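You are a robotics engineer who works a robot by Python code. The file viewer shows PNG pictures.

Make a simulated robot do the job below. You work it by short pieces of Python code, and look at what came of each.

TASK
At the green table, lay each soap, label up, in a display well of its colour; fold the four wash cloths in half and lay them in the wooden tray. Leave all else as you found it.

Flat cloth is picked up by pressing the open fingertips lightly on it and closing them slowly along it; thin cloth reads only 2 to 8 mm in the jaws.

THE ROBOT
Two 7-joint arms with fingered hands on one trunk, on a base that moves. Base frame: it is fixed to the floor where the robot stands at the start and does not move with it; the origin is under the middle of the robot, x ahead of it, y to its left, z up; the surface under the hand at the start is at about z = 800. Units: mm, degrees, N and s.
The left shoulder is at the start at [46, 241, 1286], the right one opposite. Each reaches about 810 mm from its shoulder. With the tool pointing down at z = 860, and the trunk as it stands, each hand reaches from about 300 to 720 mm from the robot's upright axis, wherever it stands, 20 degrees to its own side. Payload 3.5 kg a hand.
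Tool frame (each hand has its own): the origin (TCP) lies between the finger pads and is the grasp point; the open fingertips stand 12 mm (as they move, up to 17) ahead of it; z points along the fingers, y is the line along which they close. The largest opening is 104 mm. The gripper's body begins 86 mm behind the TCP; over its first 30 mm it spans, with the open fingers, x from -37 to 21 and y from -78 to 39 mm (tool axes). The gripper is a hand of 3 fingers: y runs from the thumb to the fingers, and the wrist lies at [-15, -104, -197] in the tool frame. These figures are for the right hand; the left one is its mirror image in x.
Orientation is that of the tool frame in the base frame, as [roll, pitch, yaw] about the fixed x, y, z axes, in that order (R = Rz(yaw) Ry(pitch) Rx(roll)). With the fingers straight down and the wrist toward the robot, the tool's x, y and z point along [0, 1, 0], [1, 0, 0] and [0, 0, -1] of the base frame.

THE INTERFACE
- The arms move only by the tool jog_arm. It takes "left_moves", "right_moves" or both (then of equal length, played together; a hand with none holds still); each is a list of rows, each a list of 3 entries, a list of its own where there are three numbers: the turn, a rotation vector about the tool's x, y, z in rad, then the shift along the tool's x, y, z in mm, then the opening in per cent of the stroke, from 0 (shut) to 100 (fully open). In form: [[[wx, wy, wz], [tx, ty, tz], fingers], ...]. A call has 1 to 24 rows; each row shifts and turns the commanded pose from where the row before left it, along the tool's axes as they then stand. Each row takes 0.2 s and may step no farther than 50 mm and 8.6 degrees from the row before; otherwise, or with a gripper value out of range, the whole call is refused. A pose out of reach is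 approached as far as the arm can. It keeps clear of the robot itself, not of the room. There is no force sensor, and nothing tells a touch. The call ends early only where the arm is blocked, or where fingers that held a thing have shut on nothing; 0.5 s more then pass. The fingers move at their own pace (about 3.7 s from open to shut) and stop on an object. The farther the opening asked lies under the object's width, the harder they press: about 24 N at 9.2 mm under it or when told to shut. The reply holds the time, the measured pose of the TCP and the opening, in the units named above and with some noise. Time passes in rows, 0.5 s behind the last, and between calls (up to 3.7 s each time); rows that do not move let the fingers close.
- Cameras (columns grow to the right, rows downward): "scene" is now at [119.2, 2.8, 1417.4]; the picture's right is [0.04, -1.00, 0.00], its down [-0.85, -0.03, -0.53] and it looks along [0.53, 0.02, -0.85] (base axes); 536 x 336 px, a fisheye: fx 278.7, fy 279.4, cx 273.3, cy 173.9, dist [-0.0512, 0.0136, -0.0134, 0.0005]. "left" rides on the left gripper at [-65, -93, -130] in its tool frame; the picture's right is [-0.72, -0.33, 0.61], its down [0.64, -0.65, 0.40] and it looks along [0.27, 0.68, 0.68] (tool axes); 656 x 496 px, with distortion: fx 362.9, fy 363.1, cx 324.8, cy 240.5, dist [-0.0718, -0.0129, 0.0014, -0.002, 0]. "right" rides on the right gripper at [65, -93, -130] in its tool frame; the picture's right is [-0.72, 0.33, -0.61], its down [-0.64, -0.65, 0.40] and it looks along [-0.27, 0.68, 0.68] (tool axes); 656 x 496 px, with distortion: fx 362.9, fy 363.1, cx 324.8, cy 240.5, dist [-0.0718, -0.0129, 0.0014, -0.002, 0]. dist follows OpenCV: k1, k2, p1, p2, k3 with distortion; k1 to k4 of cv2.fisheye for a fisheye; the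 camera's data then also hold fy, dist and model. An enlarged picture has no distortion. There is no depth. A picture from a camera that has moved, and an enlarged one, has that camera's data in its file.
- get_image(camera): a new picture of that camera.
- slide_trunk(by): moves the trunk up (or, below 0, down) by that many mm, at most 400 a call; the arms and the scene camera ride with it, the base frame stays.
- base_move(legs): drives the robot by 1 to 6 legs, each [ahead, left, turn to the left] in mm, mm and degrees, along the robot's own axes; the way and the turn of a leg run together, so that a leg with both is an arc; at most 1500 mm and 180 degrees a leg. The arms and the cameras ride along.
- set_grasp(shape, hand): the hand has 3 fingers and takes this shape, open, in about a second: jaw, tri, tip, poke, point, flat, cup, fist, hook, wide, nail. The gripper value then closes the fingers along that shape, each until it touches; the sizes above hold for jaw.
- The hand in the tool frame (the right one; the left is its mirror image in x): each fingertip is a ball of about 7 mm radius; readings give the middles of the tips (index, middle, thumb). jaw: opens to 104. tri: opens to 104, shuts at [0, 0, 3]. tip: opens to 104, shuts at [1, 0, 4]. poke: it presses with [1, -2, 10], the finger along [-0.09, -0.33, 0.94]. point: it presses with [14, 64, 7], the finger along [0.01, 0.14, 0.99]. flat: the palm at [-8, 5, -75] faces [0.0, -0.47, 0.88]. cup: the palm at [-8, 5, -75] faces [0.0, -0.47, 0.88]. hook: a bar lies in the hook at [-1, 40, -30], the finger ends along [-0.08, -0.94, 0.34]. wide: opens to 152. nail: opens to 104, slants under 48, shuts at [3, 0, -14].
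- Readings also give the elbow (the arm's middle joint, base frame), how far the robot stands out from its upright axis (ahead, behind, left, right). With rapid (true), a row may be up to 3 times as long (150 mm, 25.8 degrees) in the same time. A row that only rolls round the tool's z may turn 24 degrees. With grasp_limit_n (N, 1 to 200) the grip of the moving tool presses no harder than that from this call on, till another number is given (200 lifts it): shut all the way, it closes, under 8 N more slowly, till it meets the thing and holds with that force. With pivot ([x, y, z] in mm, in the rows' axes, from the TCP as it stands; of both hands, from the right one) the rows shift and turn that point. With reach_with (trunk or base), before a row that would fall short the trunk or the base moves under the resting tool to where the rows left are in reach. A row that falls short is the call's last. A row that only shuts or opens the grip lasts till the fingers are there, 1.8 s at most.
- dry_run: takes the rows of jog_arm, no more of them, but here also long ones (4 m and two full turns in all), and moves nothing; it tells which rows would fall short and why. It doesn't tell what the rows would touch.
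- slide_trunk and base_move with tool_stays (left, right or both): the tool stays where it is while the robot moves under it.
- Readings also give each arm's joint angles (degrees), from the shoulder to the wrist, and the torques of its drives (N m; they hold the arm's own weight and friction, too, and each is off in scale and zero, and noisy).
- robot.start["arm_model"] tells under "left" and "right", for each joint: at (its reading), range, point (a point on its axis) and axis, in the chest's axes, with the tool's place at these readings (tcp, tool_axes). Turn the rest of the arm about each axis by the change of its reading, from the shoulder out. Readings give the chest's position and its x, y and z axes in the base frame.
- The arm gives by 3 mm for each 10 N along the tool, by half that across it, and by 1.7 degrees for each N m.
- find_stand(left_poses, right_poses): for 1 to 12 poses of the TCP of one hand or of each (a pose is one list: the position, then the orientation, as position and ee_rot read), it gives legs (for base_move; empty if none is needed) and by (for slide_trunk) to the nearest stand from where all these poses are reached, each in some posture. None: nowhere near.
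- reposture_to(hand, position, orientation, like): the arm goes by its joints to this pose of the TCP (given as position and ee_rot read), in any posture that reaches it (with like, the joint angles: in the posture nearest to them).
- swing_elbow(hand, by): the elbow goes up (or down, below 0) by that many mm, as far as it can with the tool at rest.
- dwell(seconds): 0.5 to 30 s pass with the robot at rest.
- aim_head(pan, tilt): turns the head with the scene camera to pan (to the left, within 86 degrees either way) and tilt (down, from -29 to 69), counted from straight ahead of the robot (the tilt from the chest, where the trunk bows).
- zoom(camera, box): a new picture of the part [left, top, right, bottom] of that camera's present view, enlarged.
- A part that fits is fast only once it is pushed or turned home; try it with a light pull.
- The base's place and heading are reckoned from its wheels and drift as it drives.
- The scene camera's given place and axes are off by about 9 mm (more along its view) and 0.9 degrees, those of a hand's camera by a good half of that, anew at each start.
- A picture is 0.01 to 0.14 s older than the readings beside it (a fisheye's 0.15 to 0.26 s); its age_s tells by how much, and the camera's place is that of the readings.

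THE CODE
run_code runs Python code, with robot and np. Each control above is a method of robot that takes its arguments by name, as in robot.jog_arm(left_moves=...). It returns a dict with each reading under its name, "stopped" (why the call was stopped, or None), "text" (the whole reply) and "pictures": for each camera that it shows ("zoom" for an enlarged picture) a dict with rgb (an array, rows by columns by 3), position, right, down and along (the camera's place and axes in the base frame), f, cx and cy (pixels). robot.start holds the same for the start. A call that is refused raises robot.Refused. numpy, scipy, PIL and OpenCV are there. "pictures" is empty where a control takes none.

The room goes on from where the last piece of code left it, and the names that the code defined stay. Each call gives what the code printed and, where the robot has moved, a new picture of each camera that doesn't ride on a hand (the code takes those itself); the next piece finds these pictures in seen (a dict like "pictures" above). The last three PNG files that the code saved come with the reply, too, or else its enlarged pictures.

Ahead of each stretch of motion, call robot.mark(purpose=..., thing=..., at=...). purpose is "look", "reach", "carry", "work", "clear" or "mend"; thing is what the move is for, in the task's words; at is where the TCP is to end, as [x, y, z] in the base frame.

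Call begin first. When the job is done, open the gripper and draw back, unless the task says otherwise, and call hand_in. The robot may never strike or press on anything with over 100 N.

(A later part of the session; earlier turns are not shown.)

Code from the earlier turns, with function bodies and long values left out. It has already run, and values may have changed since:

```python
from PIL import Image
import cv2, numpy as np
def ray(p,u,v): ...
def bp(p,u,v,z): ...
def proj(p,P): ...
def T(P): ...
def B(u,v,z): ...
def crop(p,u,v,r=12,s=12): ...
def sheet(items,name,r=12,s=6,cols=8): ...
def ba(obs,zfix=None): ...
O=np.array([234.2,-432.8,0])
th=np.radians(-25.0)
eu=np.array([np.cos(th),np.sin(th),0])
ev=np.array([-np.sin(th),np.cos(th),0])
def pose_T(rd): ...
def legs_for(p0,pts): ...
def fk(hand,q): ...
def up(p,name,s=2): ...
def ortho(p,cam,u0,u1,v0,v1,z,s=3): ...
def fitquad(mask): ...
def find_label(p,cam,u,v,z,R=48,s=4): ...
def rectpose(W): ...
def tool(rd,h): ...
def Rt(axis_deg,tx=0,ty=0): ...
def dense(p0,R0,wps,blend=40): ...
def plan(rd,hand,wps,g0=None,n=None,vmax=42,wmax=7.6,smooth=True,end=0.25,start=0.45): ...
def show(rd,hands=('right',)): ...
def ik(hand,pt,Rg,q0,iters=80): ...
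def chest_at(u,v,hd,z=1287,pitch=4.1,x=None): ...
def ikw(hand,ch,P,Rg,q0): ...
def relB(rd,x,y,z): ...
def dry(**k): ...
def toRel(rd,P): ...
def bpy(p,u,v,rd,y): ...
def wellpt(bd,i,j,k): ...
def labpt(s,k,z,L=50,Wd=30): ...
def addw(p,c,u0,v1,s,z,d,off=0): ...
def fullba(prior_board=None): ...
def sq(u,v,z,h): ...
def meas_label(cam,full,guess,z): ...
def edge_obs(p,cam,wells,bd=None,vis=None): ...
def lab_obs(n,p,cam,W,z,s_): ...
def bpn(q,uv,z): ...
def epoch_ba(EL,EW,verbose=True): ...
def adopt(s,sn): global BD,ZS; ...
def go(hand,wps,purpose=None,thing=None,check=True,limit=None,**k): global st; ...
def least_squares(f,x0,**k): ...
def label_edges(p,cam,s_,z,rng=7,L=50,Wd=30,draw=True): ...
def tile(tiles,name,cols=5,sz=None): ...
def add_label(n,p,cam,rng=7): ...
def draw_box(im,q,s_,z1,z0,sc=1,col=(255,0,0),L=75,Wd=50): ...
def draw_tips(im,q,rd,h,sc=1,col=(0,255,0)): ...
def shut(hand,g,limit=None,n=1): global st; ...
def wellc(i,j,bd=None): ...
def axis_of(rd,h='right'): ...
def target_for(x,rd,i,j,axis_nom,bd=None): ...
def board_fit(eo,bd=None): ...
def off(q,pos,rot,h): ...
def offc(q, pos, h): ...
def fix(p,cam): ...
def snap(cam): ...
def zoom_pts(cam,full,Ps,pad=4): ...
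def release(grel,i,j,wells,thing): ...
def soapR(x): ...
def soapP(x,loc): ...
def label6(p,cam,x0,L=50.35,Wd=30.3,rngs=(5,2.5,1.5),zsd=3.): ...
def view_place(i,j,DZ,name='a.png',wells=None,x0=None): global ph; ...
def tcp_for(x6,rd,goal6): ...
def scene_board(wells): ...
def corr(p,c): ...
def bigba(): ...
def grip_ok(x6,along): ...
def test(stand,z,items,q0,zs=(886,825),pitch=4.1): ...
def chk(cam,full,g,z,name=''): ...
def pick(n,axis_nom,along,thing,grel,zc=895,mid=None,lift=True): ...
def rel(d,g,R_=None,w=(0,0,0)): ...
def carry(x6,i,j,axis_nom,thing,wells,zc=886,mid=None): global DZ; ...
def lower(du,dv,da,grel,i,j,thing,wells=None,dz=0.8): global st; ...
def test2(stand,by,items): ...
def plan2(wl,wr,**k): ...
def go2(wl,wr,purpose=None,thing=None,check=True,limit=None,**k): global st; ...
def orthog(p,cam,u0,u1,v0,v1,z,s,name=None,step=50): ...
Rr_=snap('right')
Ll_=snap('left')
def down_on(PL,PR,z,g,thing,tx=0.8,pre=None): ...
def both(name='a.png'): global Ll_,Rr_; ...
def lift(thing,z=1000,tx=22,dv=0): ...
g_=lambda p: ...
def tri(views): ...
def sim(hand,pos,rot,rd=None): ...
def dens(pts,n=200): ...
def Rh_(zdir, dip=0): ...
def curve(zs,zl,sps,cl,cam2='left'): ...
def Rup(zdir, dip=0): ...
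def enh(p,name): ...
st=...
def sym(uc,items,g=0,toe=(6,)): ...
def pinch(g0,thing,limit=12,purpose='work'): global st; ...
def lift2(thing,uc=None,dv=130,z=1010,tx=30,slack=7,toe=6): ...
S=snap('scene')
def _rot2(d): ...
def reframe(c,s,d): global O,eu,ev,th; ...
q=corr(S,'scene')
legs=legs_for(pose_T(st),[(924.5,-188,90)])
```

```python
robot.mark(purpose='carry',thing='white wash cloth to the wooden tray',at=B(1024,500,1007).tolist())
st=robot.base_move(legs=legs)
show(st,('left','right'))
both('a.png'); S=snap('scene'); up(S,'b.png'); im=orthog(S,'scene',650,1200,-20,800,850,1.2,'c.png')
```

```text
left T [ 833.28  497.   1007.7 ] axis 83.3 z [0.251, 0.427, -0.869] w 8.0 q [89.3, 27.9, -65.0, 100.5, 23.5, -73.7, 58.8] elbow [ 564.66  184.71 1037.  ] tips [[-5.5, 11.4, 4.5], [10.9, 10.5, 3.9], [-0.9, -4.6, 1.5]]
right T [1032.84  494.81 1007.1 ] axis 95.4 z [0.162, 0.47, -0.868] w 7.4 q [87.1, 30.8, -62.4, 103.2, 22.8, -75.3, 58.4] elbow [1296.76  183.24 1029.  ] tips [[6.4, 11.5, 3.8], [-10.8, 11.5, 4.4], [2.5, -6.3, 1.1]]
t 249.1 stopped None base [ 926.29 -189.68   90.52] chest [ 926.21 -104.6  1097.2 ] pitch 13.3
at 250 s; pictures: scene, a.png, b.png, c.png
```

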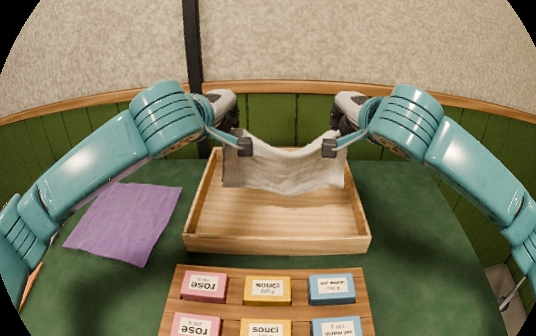

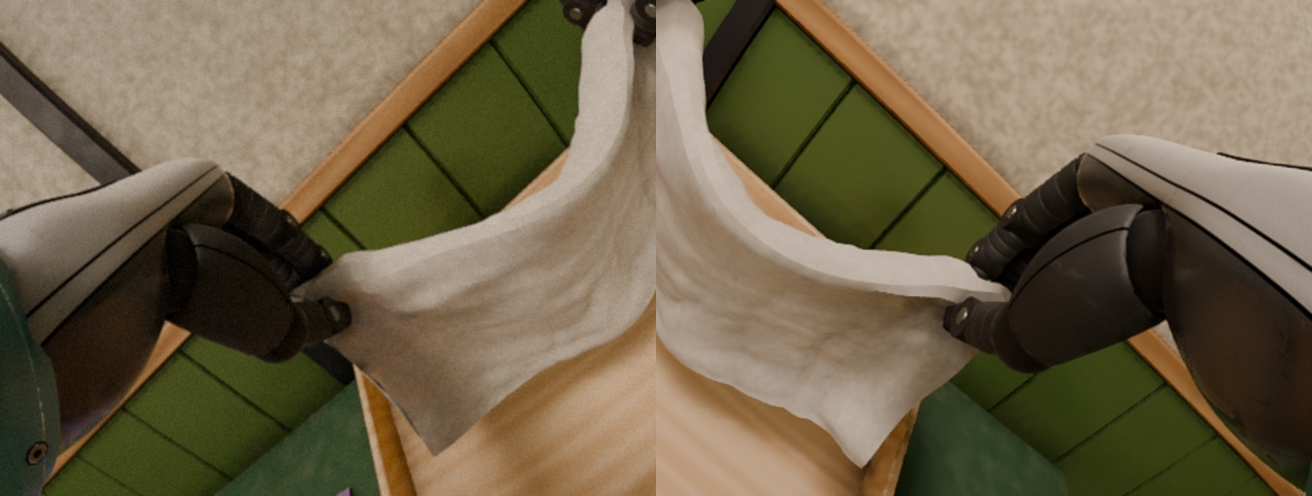

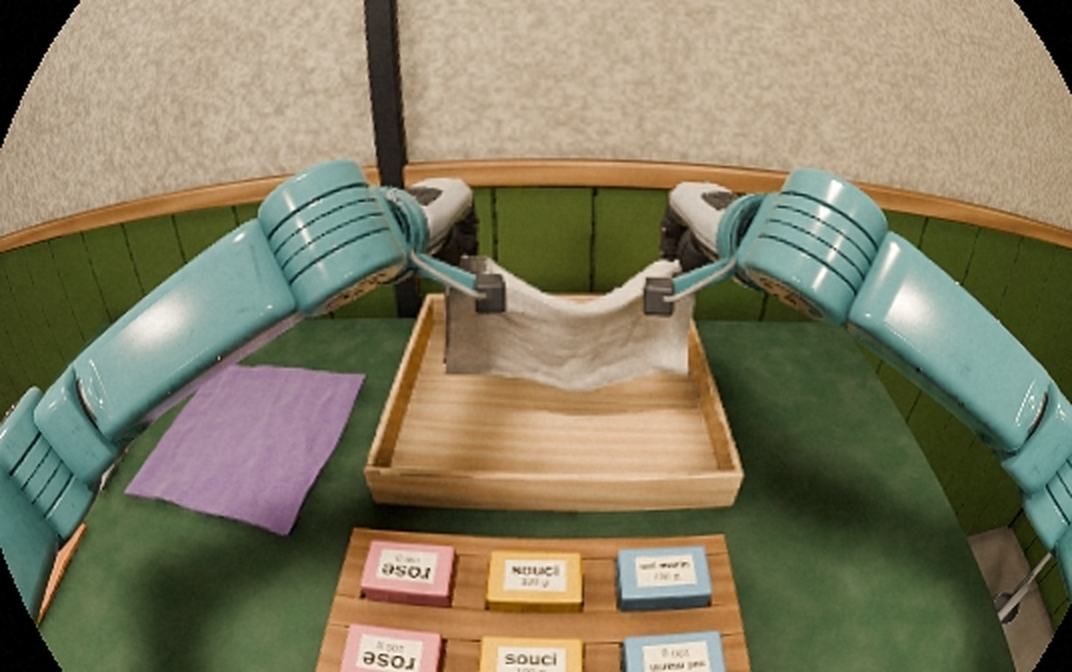

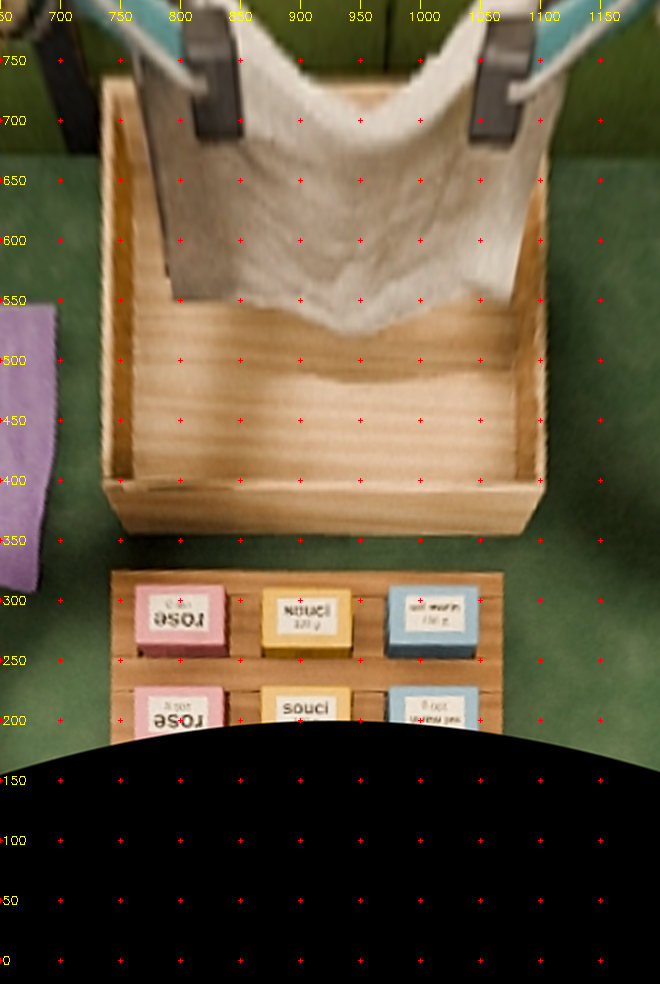

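```python
items=[(600,992,38,102,6,0,30),(682,950,44,103,6,0,22),(670,918,44,103.5,6,0,14),(632,876,42,103.5,5,0,18),(600,848,38,104,4,0,16),(582,838,35,104,3,0,12)]
wl,wr=sym(920,items)
a,b=plan2(wl,wr); print(len(a[0]),robot.dry_run(left_moves=a[0][:24],right_moves=b[0][:24])['text'][:500])
print(np.hstack([np.array([T(p) for p in b[1]]).round(),sim('right',b[1],b[2])[0]]))
print(sim('left',a[1],a[2]))
```

```text
20 every row is in reach
left fingertips at the last pose, as now bent (base frame): [[1226.0, -225.0, 841.0], [1210.0, -219.0, 841.0], [1215.0, -237.0, 834.0]]
right fingertips at the last pose, as now bent (base frame): [[1403.0, -307.0, 841.0], [1419.0, -313.0, 841.0], [1401.0, -323.0, 833.0]]
[[1031.  510. 1006.    0. 1291.  186. 1029. 1064.  322. 1122.]
 [1028.  536. 1004.    0. 1280.  190. 1027. 1062.  344. 1113.]
 [1025.  565.  999.    0. 1266.  195. 1025. 1059.  369. 1101.]
 [1022.  591.  994.    0. 1252.  199. 1024. 1058.  392. 1088.]
 [1022.  615.  988.    0. 1236.  204. 1023. 1058.  413. 1076.]
 [1022.  641.  979.    0. 1216.  208. 1025. 1058.  437. 1062.]
 [1022.  664.  969.    0. 1193.  212. 1027. 1059.  458. 1047.]
 [1023.  679.  958.    0. 1171.  213. 1029. 1060.  471. 1030.]
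 [1023.  682.  946.    0. 1163.  212. 1024. 1060.  473. 1016.]
 [1023.  678.  933.    0. 1167.  210. 1014. 1060.  469. 1003.]
 [1023.  671.  920.    0. 1174.  206. 1002. 1061.  462.  990.]
 [1024.  663.  907.    0. 1182.  202.  991. 1060.  454.  978.]
 [1024.  650.  893.    0. 1193.  196.  978. 1058.  442.  967.]
 [1023.  637.  881.    0. 1203.  190.  967. 1057.  430.  957.]
 [1024.  625.  869.    0. 1211.  185.  958. 1056.  419.  949.]
 [1024.  613.  858.    0. 1217.  180.  952. 1055.  409.  943.]
 [1024.  601.  849.    0. 1223.  176.  946. 1053.  399.  939.]
 [1024.  591.  842.    0. 1228.  173.  943. 1051.  391.  939.]
 [1024.  584.  839.    0. 1230.  172.  942. 1050.  387.  939.]
 [1024.  582.  838.    0. 1231.  171.  942. 1049.  385.  940.]]
(array([[   0.,  567.,  186., 1036.,  795.,  324., 1123.],
       [   0.,  573.,  188., 1034.,  790.,  346., 1114.],
       [   0.,  583.,  191., 1031.,  786.,  371., 1101.],
       [   0.,  594.,  194., 1028.,  783.,  393., 1088.],
       [   0.,  608.,  198., 1027.,  781.,  414., 1075.],
       [   0.,  629.,  203., 1029.,  780.,  438., 1062.],
       [   0.,  655.,  208., 1031.,  780.,  458., 1046.],
       [   0.,  679.,  210., 1033.,  780.,  471., 1030.],
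       [   0.,  687.,  209., 1027.,  780.,  473., 1015.],
       [   0.,  682.,  206., 1017.,  780.,  469., 1003.],
       [   0.,  675.,  203., 1005.,  779.,  462.,  989.],
       [   0.,  666.,  198.,  994.,  780.,  454.,  978.],
       [   0.,  655.,  193.,  981.,  782.,  442.,  967.],
       [   0.,  644.,  186.,  969.,  783.,  429.,  956.],
       [   0.,  636.,  181.,  960.,  784.,  419.,  949.],
       [   0.,  629.,  176.,  954.,  785.,  409.,  943.],
       [   0.,  623.,  172.,  949.,  787.,  399.,  939.],
       [   0.,  618.,  169.,  946.,  789.,  391.,  939.],
       [   0.,  615.,  168.,  945.,  790.,  387.,  939.],
       [   0.,  614.,  167.,  944.,  791.,  385.,  940.]]), array([ 70.66,  18.05, -63.55,  70.56,  -5.51, -45.17,  67.39]))
at 251 s; pictures: scene
```

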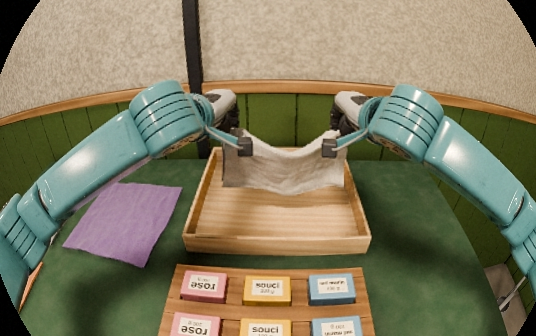

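```python
items=[(600,992,38,102,6,0,30),(686,950,44,103,6,0,22),(674,918,44,103.5,6,0,14),(636,876,42,103.5,5,0,18),(604,848,38,104,4,0,16),(586,838,35,104,3,0,12)]
wl,wr=sym(920,items)
go2(wl,wr,'carry','white wash cloth into the wooden tray')
show(st,('left','right'))
both('a.png'); S=snap('scene'); up(S,'b.png')
z=zoom_pts('scene',S,[B(740,400,850),B(1100,400,850),B(740,730,850),B(1100,730,850)]); Image.fromarray(z['rgb']).save('c.png')
```

```text
20 rows; errL [ 1.14 -0.38 -0.3 ] errR [ 0.95  0.01 -0.5 ]
left T [817.2  586.12 837.7 ] axis 86.5 z [0.265, 0.509, -0.819] w 8.0 q [70.6, 17.4, -62.6, 69.3, -5.4, -44.1, 66.1] elbow [618.2  168.38 943.  ] tips [[-5.5, 11.4, 4.5], [10.9, 10.5, 3.9], [-0.9, -4.6, 1.5]]
right T [1024.86  586.4   837.5 ] axis 93.1 z [0.205, 0.536, -0.819] w 7.4 q [70.0, 17.1, -62.0, 69.8, -6.4, -45.4, 66.7] elbow [1229.22  172.35  941.  ] tips [[6.4, 11.5, 3.8], [-10.8, 11.5, 4.4], [1.8, -6.3, 0.9]]
t 254.9 stopped None base [ 926.61 -189.42   90.52] chest [ 926.81 -104.   1096.8 ] pitch 13.4
at 255 s; pictures: scene, a.png, b.png, c.png
```

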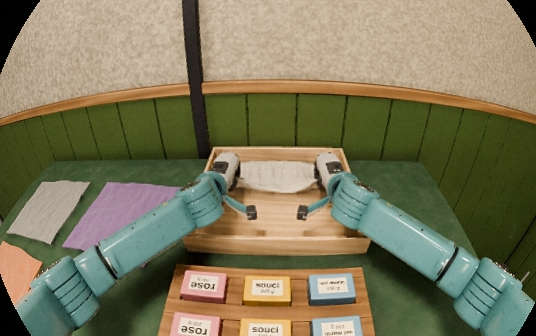

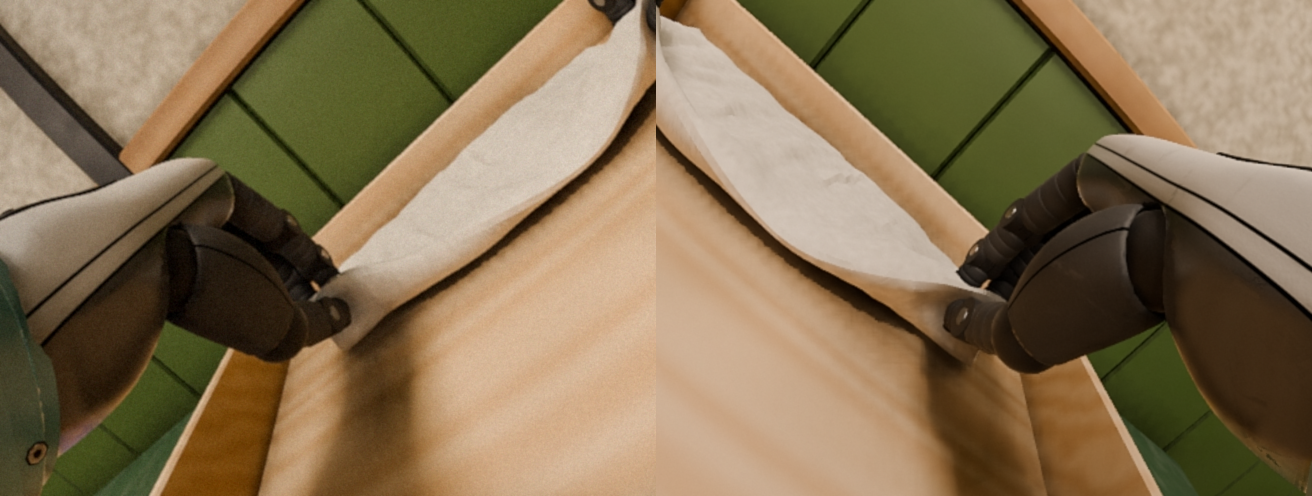

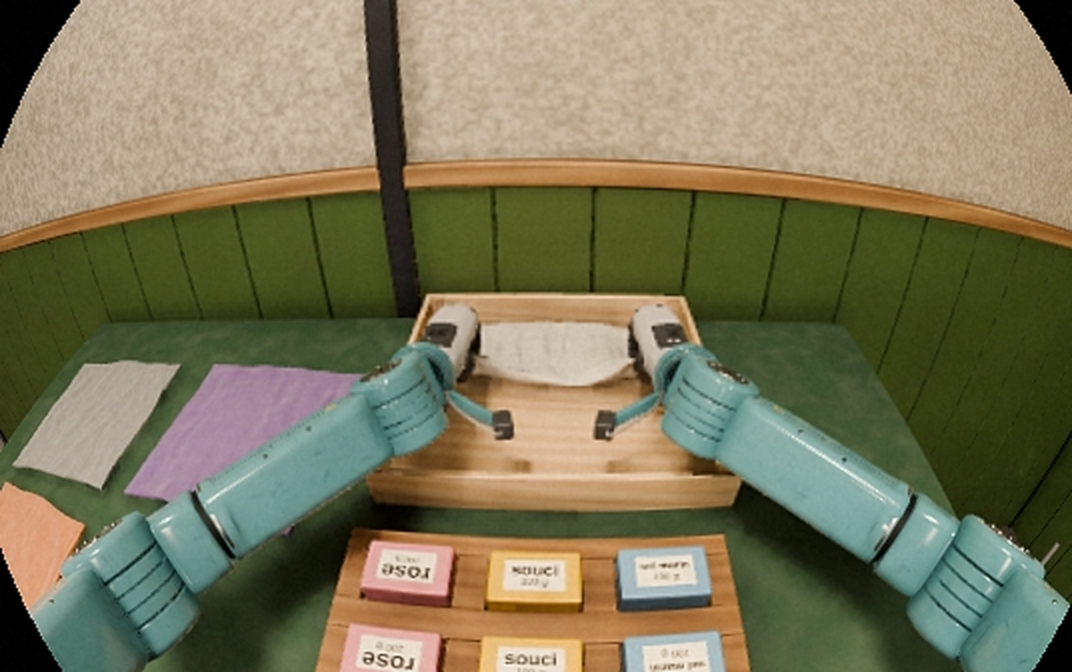

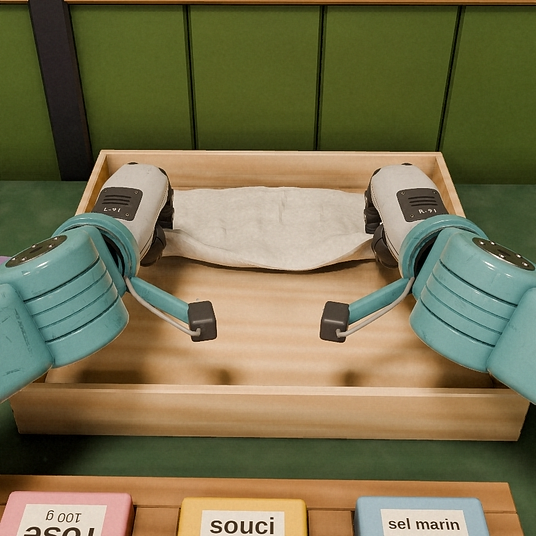

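```python
im=orthog(z,'scene',730,1110,480,760,815,2.6,'c.png')
i1=orthog(Ll_,'left',730,1110,480,760,815,1.7); i2=orthog(Rr_,'right',730,1110,480,760,815,1.7); Image.fromarray(np.hstack([i1,i2])).save('a.png')
```

```text
at 255 s; pictures: c.png, a.png
```

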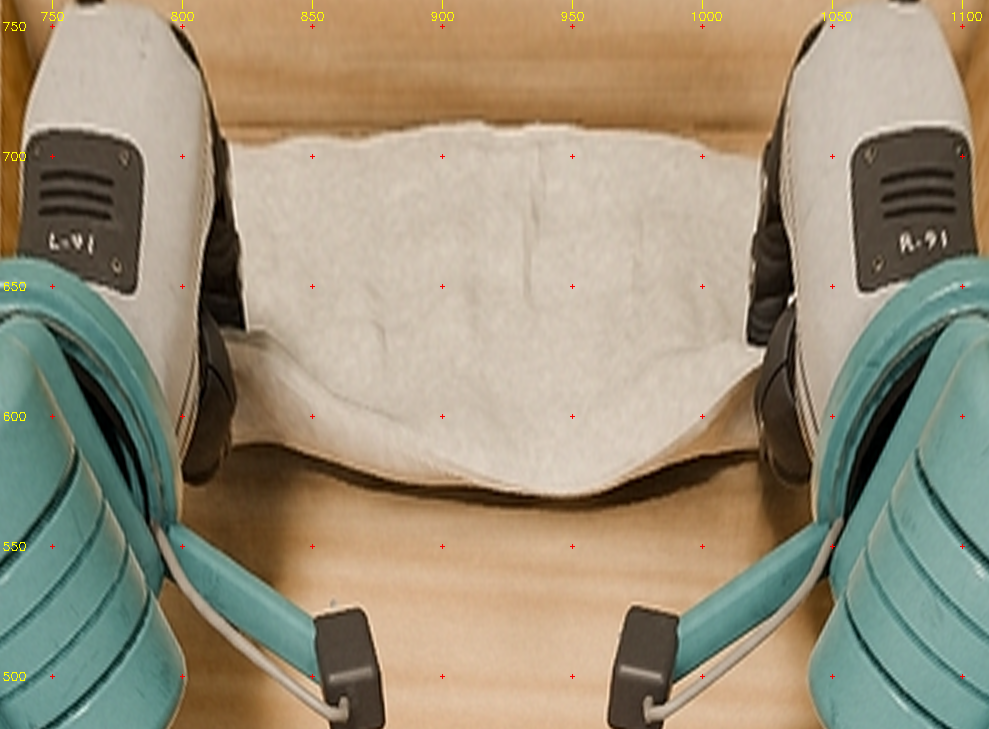

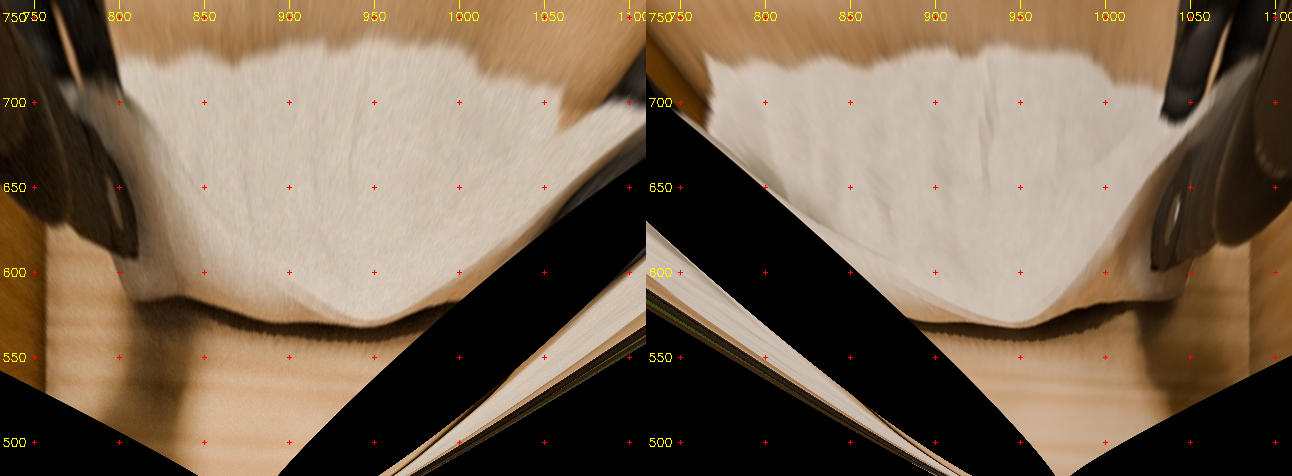

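```python
items=[(584,843,35,104,3,42,2.0),(554,846,27,104,3,48,14),(522,853,17,104,3,48,16),(490,900,6,106,2,54,26),(483,935,0.8,108,1,54,24)]
wl,wr=sym(920,items)
go2(wl,wr,'clear','white wash cloth',start=1)
show(st,('left','right'))
both('a.png'); S=snap('scene'); up(S,'b.png')
z=zoom_pts('scene',S,[B(740,480,850),B(1100,480,850),B(740,730,850),B(1100,730,850)]); Image.fromarray(z['rgb']).save('c.png')
```

```text
13 rows; errL [-0.33 -0.15  0.3 ] errR [-0.81 -0.65  0.2 ]
left T [811.76 482.73 935.3 ] axis 89.4 z [0.012, 0.014, -1.0] w 54.1 q [87.8, 20.0, -57.8, 81.9, 41.2, -87.9, 47.0] elbow [ 602.73  197.6  1029.  ] tips [[-6.5, 34.8, 3.9], [11.1, 34.8, 4.7], [0.0, -35.9, 3.0]]
right T [1027.53  482.07  935.2 ] axis 91.0 z [0.008, 0.01, -1.0] w 55.0 q [86.3, 18.2, -55.2, 82.0, 38.3, -90.5, 46.2] elbow [1235.77  203.88 1022.  ] tips [[6.2, 34.7, 4.1], [-11.4, 34.4, 3.8], [-0.3, -35.6, 2.8]]
t 257.9 stopped None base [ 926.61 -189.42   90.52] chest [ 926.81 -104.22 1097.2 ] pitch 13.4
at 258 s; pictures: scene, a.png, b.png, c.png
```

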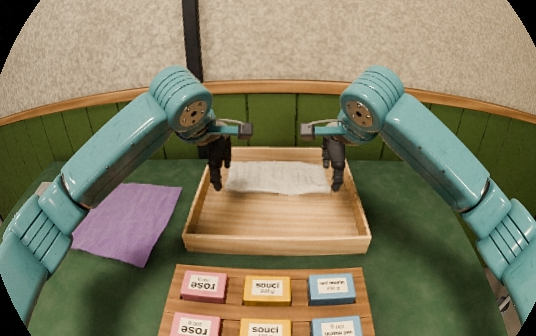

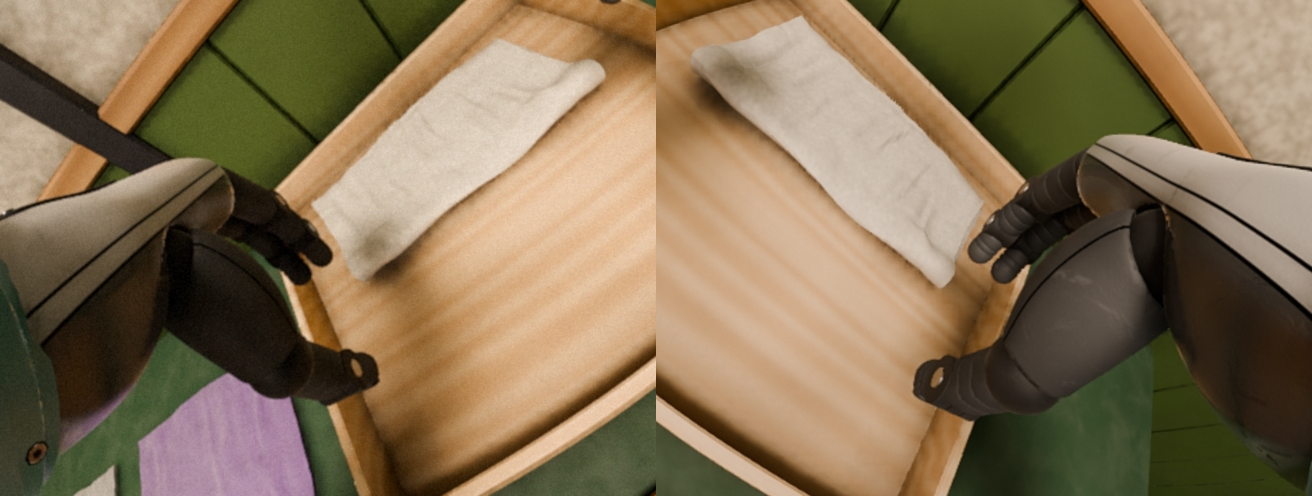

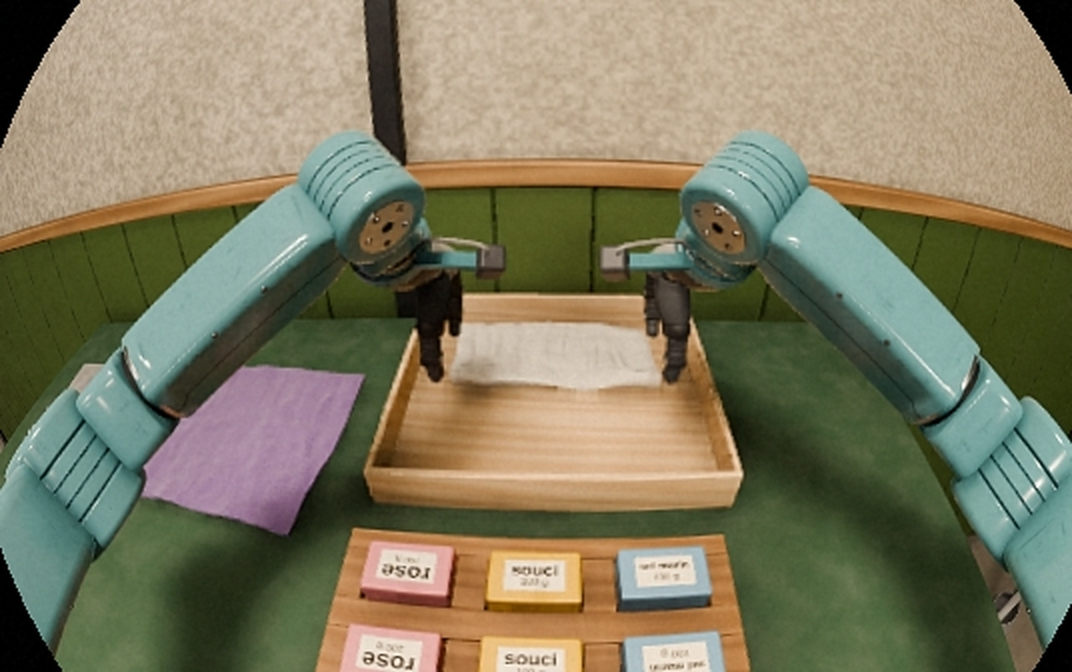

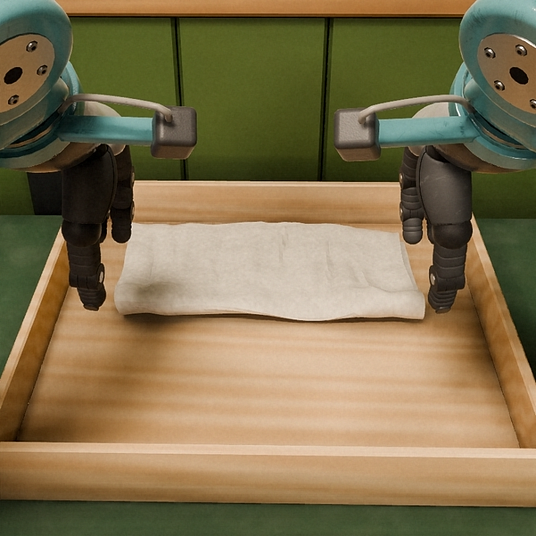

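```python
zl=zoom_pts('left',Ll_,[B(780,560,810),B(780,720,830),B(860,560,810),B(860,720,830)])
zr=zoom_pts('right',Rr_,[B(980,560,810),B(980,720,830),B(1070,560,810),B(1070,720,830)])
Image.fromarray(np.hstack([zl['rgb'],zr['rgb']])).save('a.png')
im=orthog(z,'scene',730,1110,480,760,820,2.6,'c.png')
print(tri([(Ll_,'left',312,204),(Rr_,'right',802-656,16)]),tri([(Ll_,'left',499,39),(Rr_,'right',984-656,204)]))
print(tri([(Ll_,'left',358,279),(Rr_,'right',692-656,56)]),tri([(Ll_,'left',604,72),(Rr_,'right',942-656,286)]))
```

```text
(array([786.46, 703.35, 817.8 ]), [0.2, 0.2]) (array([1046.07,  690.97,  814.81]), [0.8, 0.8])
(array([793.85, 571.1 , 824.66]), [0.1, 0.1]) (array([1046.83,  563.23,  826.03]), [1.2, 1.2])
at 258 s; pictures: a.png, c.png
```

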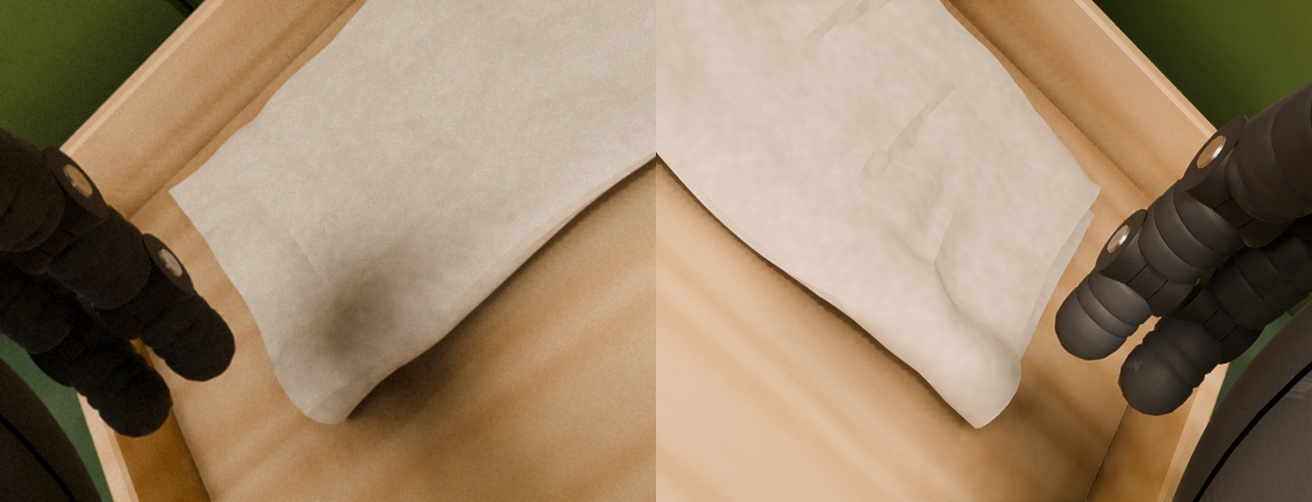

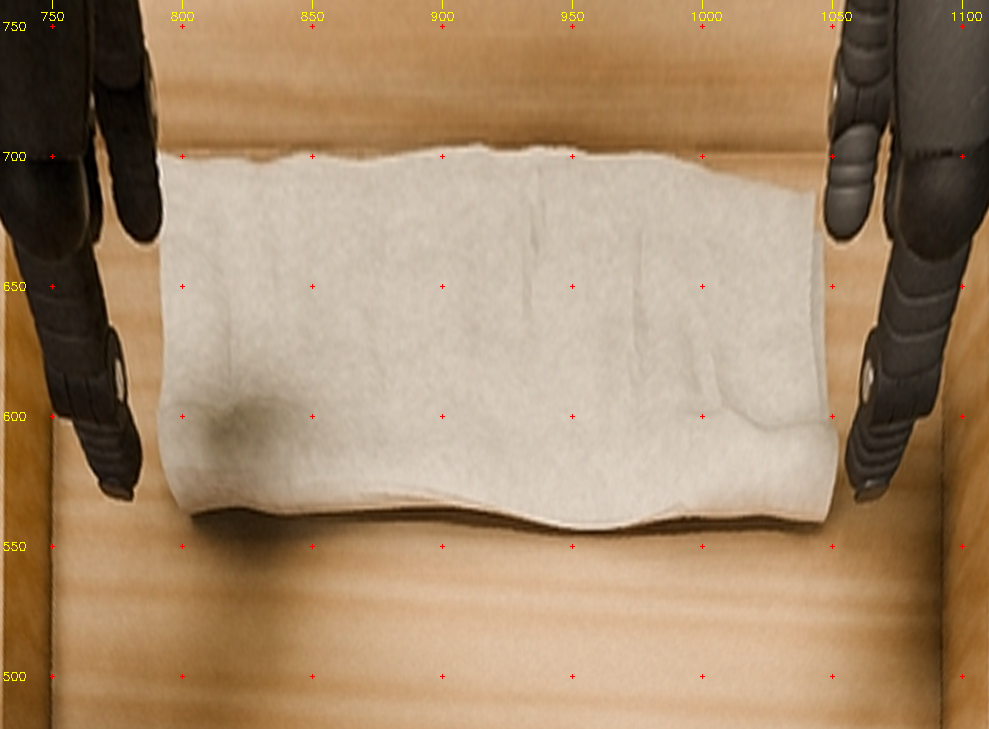

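```python
q=corr(S,'scene')
for px in [(364,375),(289,534)]: print(T(bp(q,px[0]/2,px[1]/2,804)))
legs=legs_for(pose_T(st),[(535,-190,90)]); print(legs)
robot.mark(purpose='reach',thing='purple wash cloth',at=B(640,483,935).tolist())
st=robot.base_move(legs=legs)
show(st,('left','right'))
both('a.png'); S=snap('scene'); up(S,'b.png')
z=zoom_pts('scene',S,[B(370,320,804),B(700,320,804),B(370,650,804),B(700,650,804)]); im=orthog(z,'scene',350,720,300,670,804,2.5,'c.png')
```

```text
[669.22 601.15 804.  ]
[653.77 338.29 804.  ]
[[1.2, 391.6, -0.52]]
left T [429.08 480.41 934.7 ] axis 89.0 z [0.007, 0.006, -1.0] w 54.1 q [88.0, 19.8, -57.8, 81.4, 41.5, -88.1, 46.7] elbow [ 219.64  197.18 1030.  ] tips [[-6.5, 34.8, 3.9], [11.1, 34.8, 4.7], [0.0, -35.9, 3.0]]
right T [644.6  478.87 935.  ] axis 90.7 z [0.009, 0.011, -1.0] w 55.0 q [86.3, 18.2, -55.2, 82.0, 38.2, -90.4, 46.3] elbow [ 851.18  199.49 1022.  ] tips [[6.2, 34.7, 4.1], [-11.4, 34.4, 3.8], [-0.3, -35.6, 2.8]]
t 260.5 stopped None base [ 540.47 -193.53   89.82] chest [ 540.53 -107.07 1097.2 ] pitch 13.4
at 260 s; pictures: scene, a.png, b.png, c.png
```

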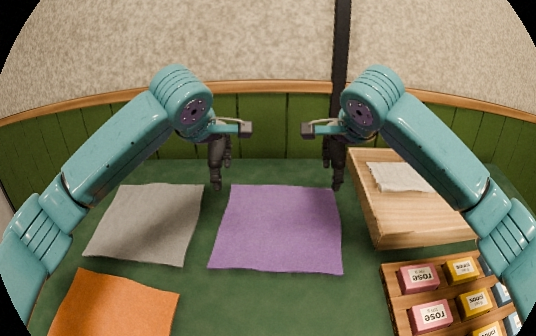

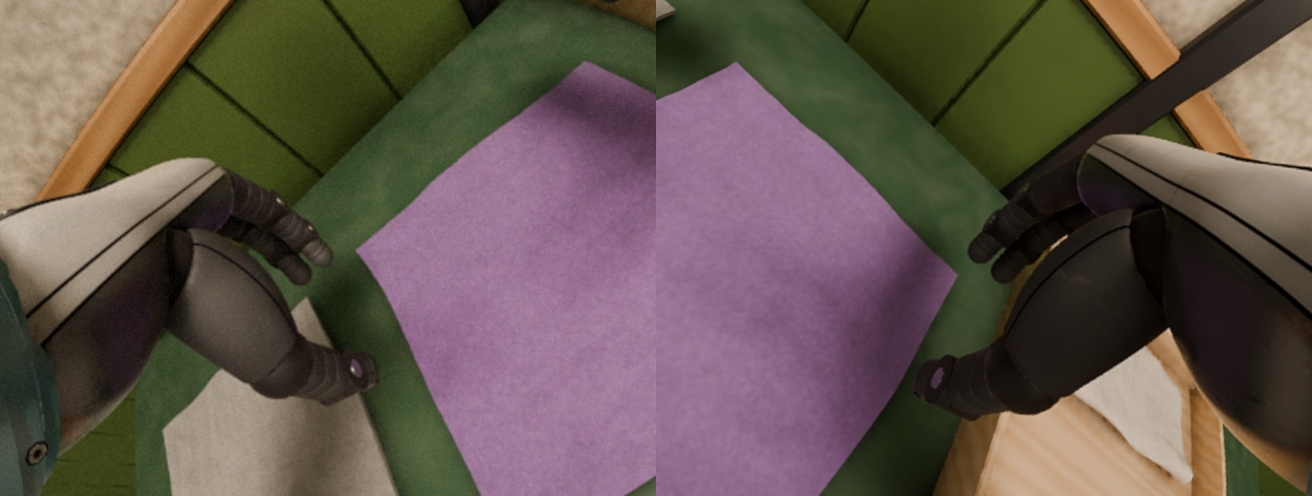

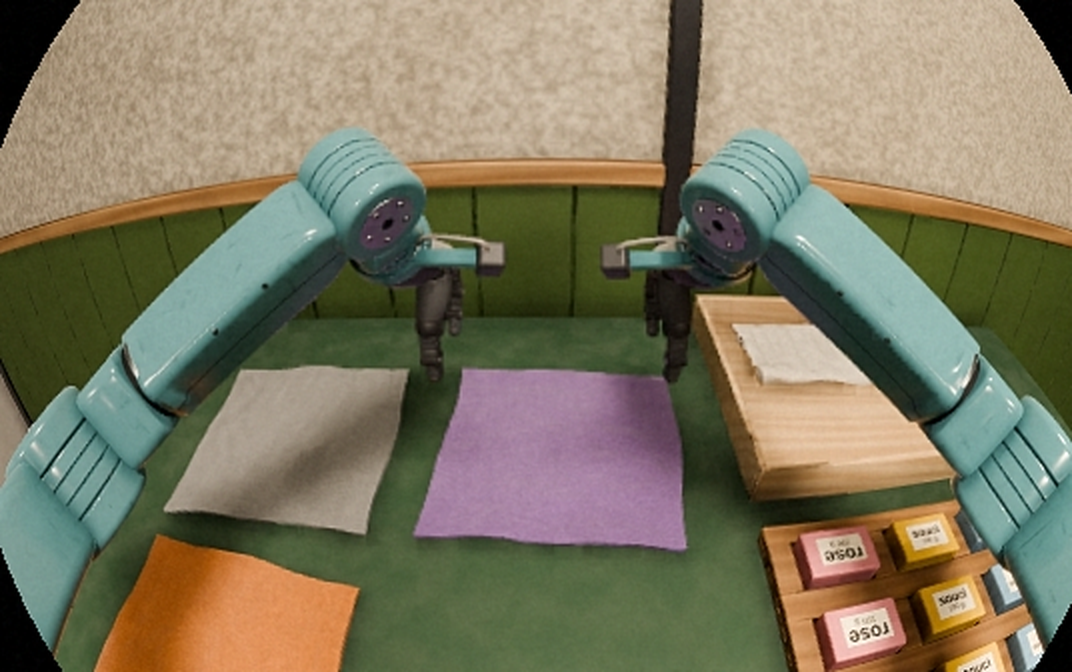

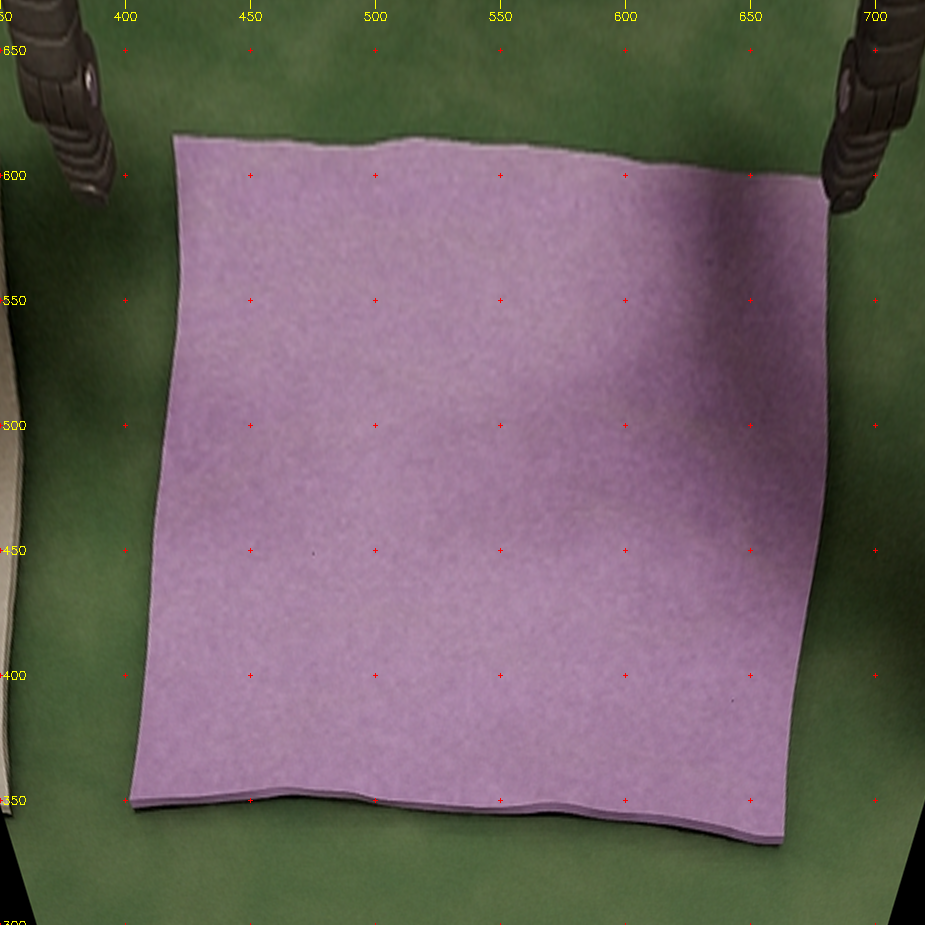

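```python
print(tri([(Ll_,'left',356,250),(Rr_,'right',80,62)]),tri([(Ll_,'left',585,61),(Rr_,'right',302,275)]))
def pinch_pts(FL,FR,NR,NL,inset=24,bias=8.5):
    FL,FR,NR,NL=[np.array(x,float) for x in (FL,FR,NR,NL)]
    ml=(FL+NL)/2; mr=(FR+NR)/2; e=(mr-ml)/np.linalg.norm(mr-ml); n=np.array([-e[1],e[0]])
    return ml+e*inset+n*bias, mr-e*inset+n*bias
PL,PR=pinch_pts((419,616),(681,599),(663,335),(402,350)); print(PL,PR,np.linalg.norm(PR-PL))
```

```text
(array([419.39, 608.21, 808.78]), [0.2, 0.2]) (array([679.47, 595.23, 806.41]), [0.2, 0.2])
[434.97 490.02] [648.56 476.95] 213.98902648775206
at 260 s; pictures: none, as the robot has not moved
```

```python
PL=PL+[0,-0.7]; PR=PR+[0,-0.7]
ok=down_on(PL,PR,811.3,54,'purple wash cloth')
show(st,('left','right'))
zl_,zr_=T(st['left_position'])[2],T(st['right_position'])[2]
if ok and min(zl_,zr_)>813.2: pinch(54,'purple wash cloth')
both('a.png'); S=snap('scene'); im=orthog(S,'scene',350,720,300,670,804,2.2,'c.png')
```

```text
8 rows; errL [-0.35  0.33  3.1 ] errR [-0.83  0.03  3.1 ]
left T [434.52 489.47 814.4 ] axis 86.5 z [0.011, 0.014, -1.0] w 54.7 q [76.3, 18.8, -61.4, 76.0, 33.7, -73.2, 45.7] elbow [224.76 178.64 972.  ] tips [[-6.5, 34.8, 3.9], [11.1, 34.8, 4.7], [0.0, -35.9, 3.0]]
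right T [647.8  475.93 814.4 ] axis 86.4 z [0.008, 0.012, -1.0] w 55.0 q [73.6, 18.6, -58.9, 80.7, 27.8, -80.5, 53.1] elbow [852.08 175.73 960.  ] tips [[6.2, 34.7, 4.1], [-11.4, 34.4, 3.8], [-0.3, -35.6, 2.8]]
t 262.3 stopped None base [ 539.93 -193.56   89.82] chest [ 539.77 -108.07 1097.5 ] pitch 13.3
left T [434.87 490.4  813.9 ] axis 86.5 z [0.012, 0.015, -1.0] w 13.4 q [76.3, 18.8, -61.4, 76.0, 33.5, -73.1, 45.7] elbow [224.76 178.64 971.  ] tips [[-6.7, 12.5, 3.4], [11.5, 13.4, 1.8], [-0.7, -6.2, -0.6]]
right T [647.68 476.43 813.1 ] axis 86.4 z [0.01, 0.015, -1.0] w 13.8 q [73.5, 18.6, -59.0, 80.8, 27.6, -80.4, 53.2] elbow [852.08 175.73 959.  ] tips [[5.2, 10.3, 2.8], [-11.2, 13.4, 3.0], [1.1, -5.5, 0.6]]
t 265.8 stopped None base [ 539.93 -193.56   89.82] chest [ 539.89 -107.36 1097.3 ] pitch 13.3
at 266 s; pictures: scene, a.png, c.png
```

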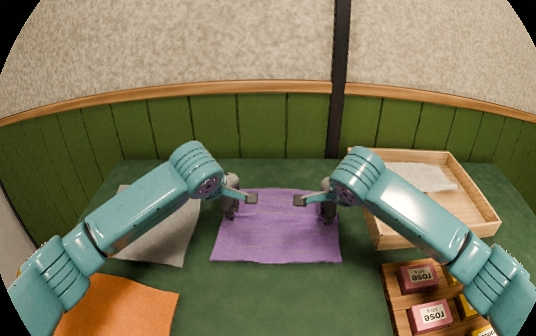

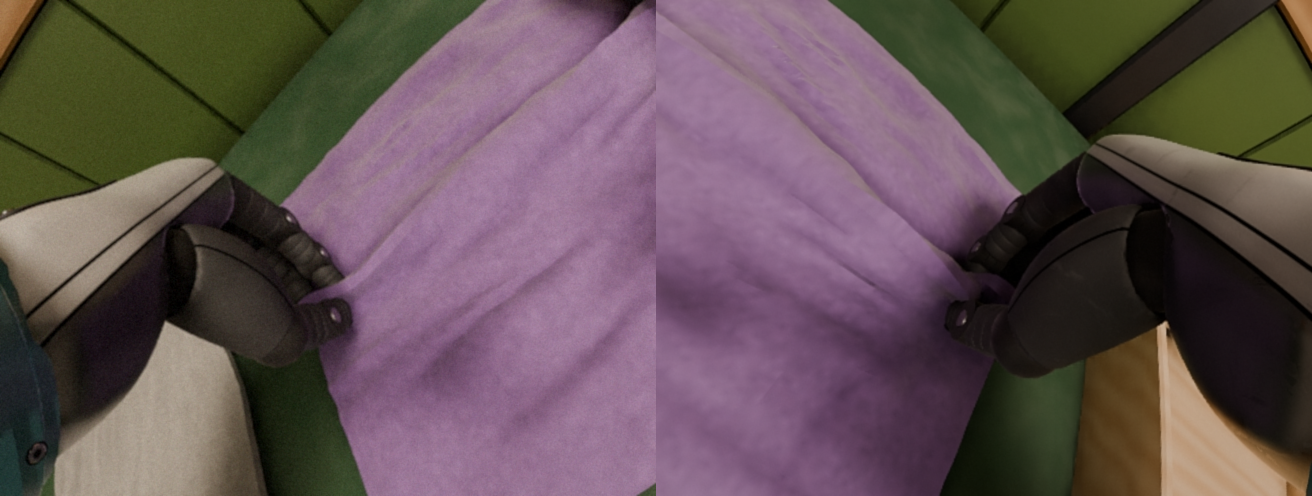

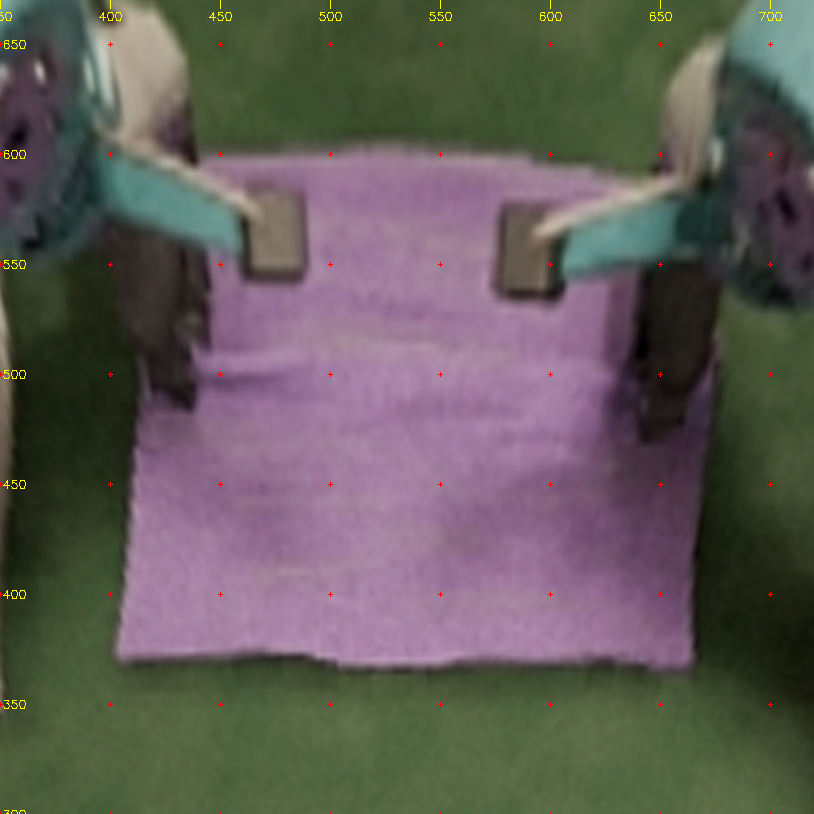

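```python
lift2('purple wash cloth',uc=540,dv=15,z=1010,tx=30,slack=5.5)
show(st,('left','right'))
both('a.png'); S=snap('scene'); up(S,'b.png')
q=corr(S,'scene')
for px in [(695,295),(757,462)]: print(T(bp(q,px[0]/2,px[1]/2,850)))
```

```text
12 rows; errL [ 0.15 -0.35 -2.3 ] errR [ 1.07  0.18 -2.1 ]
left T [ 439.14  498.16 1007.7 ] axis 84.0 z [0.245, 0.427, -0.87] w 12.2 q [84.2, 26.6, -57.6, 100.3, 21.1, -75.6, 53.3] elbow [ 185.03  181.47 1015.  ] tips [[-5.8, 10.5, 2.8], [10.6, 12.3, 3.5], [-0.9, -5.6, 0.6]]
right T [ 642.04  499.02 1007.9 ] axis 95.9 z [0.159, 0.474, -0.866] w 12.8 q [82.2, 26.4, -55.1, 100.9, 19.8, -76.0, 51.9] elbow [ 892.55  180.93 1006.  ] tips [[5.2, 10.3, 2.8], [-10.4, 11.3, 3.4], [1.1, -5.5, 0.6]]
t 268.7 stopped None base [ 539.93 -193.56   89.82] chest [ 539.91 -106.91 1097.  ] pitch 13.4
[741.1  729.94 850.  ]
[738.75 402.99 850.  ]
at 269 s; pictures: scene, a.png, b.png
```

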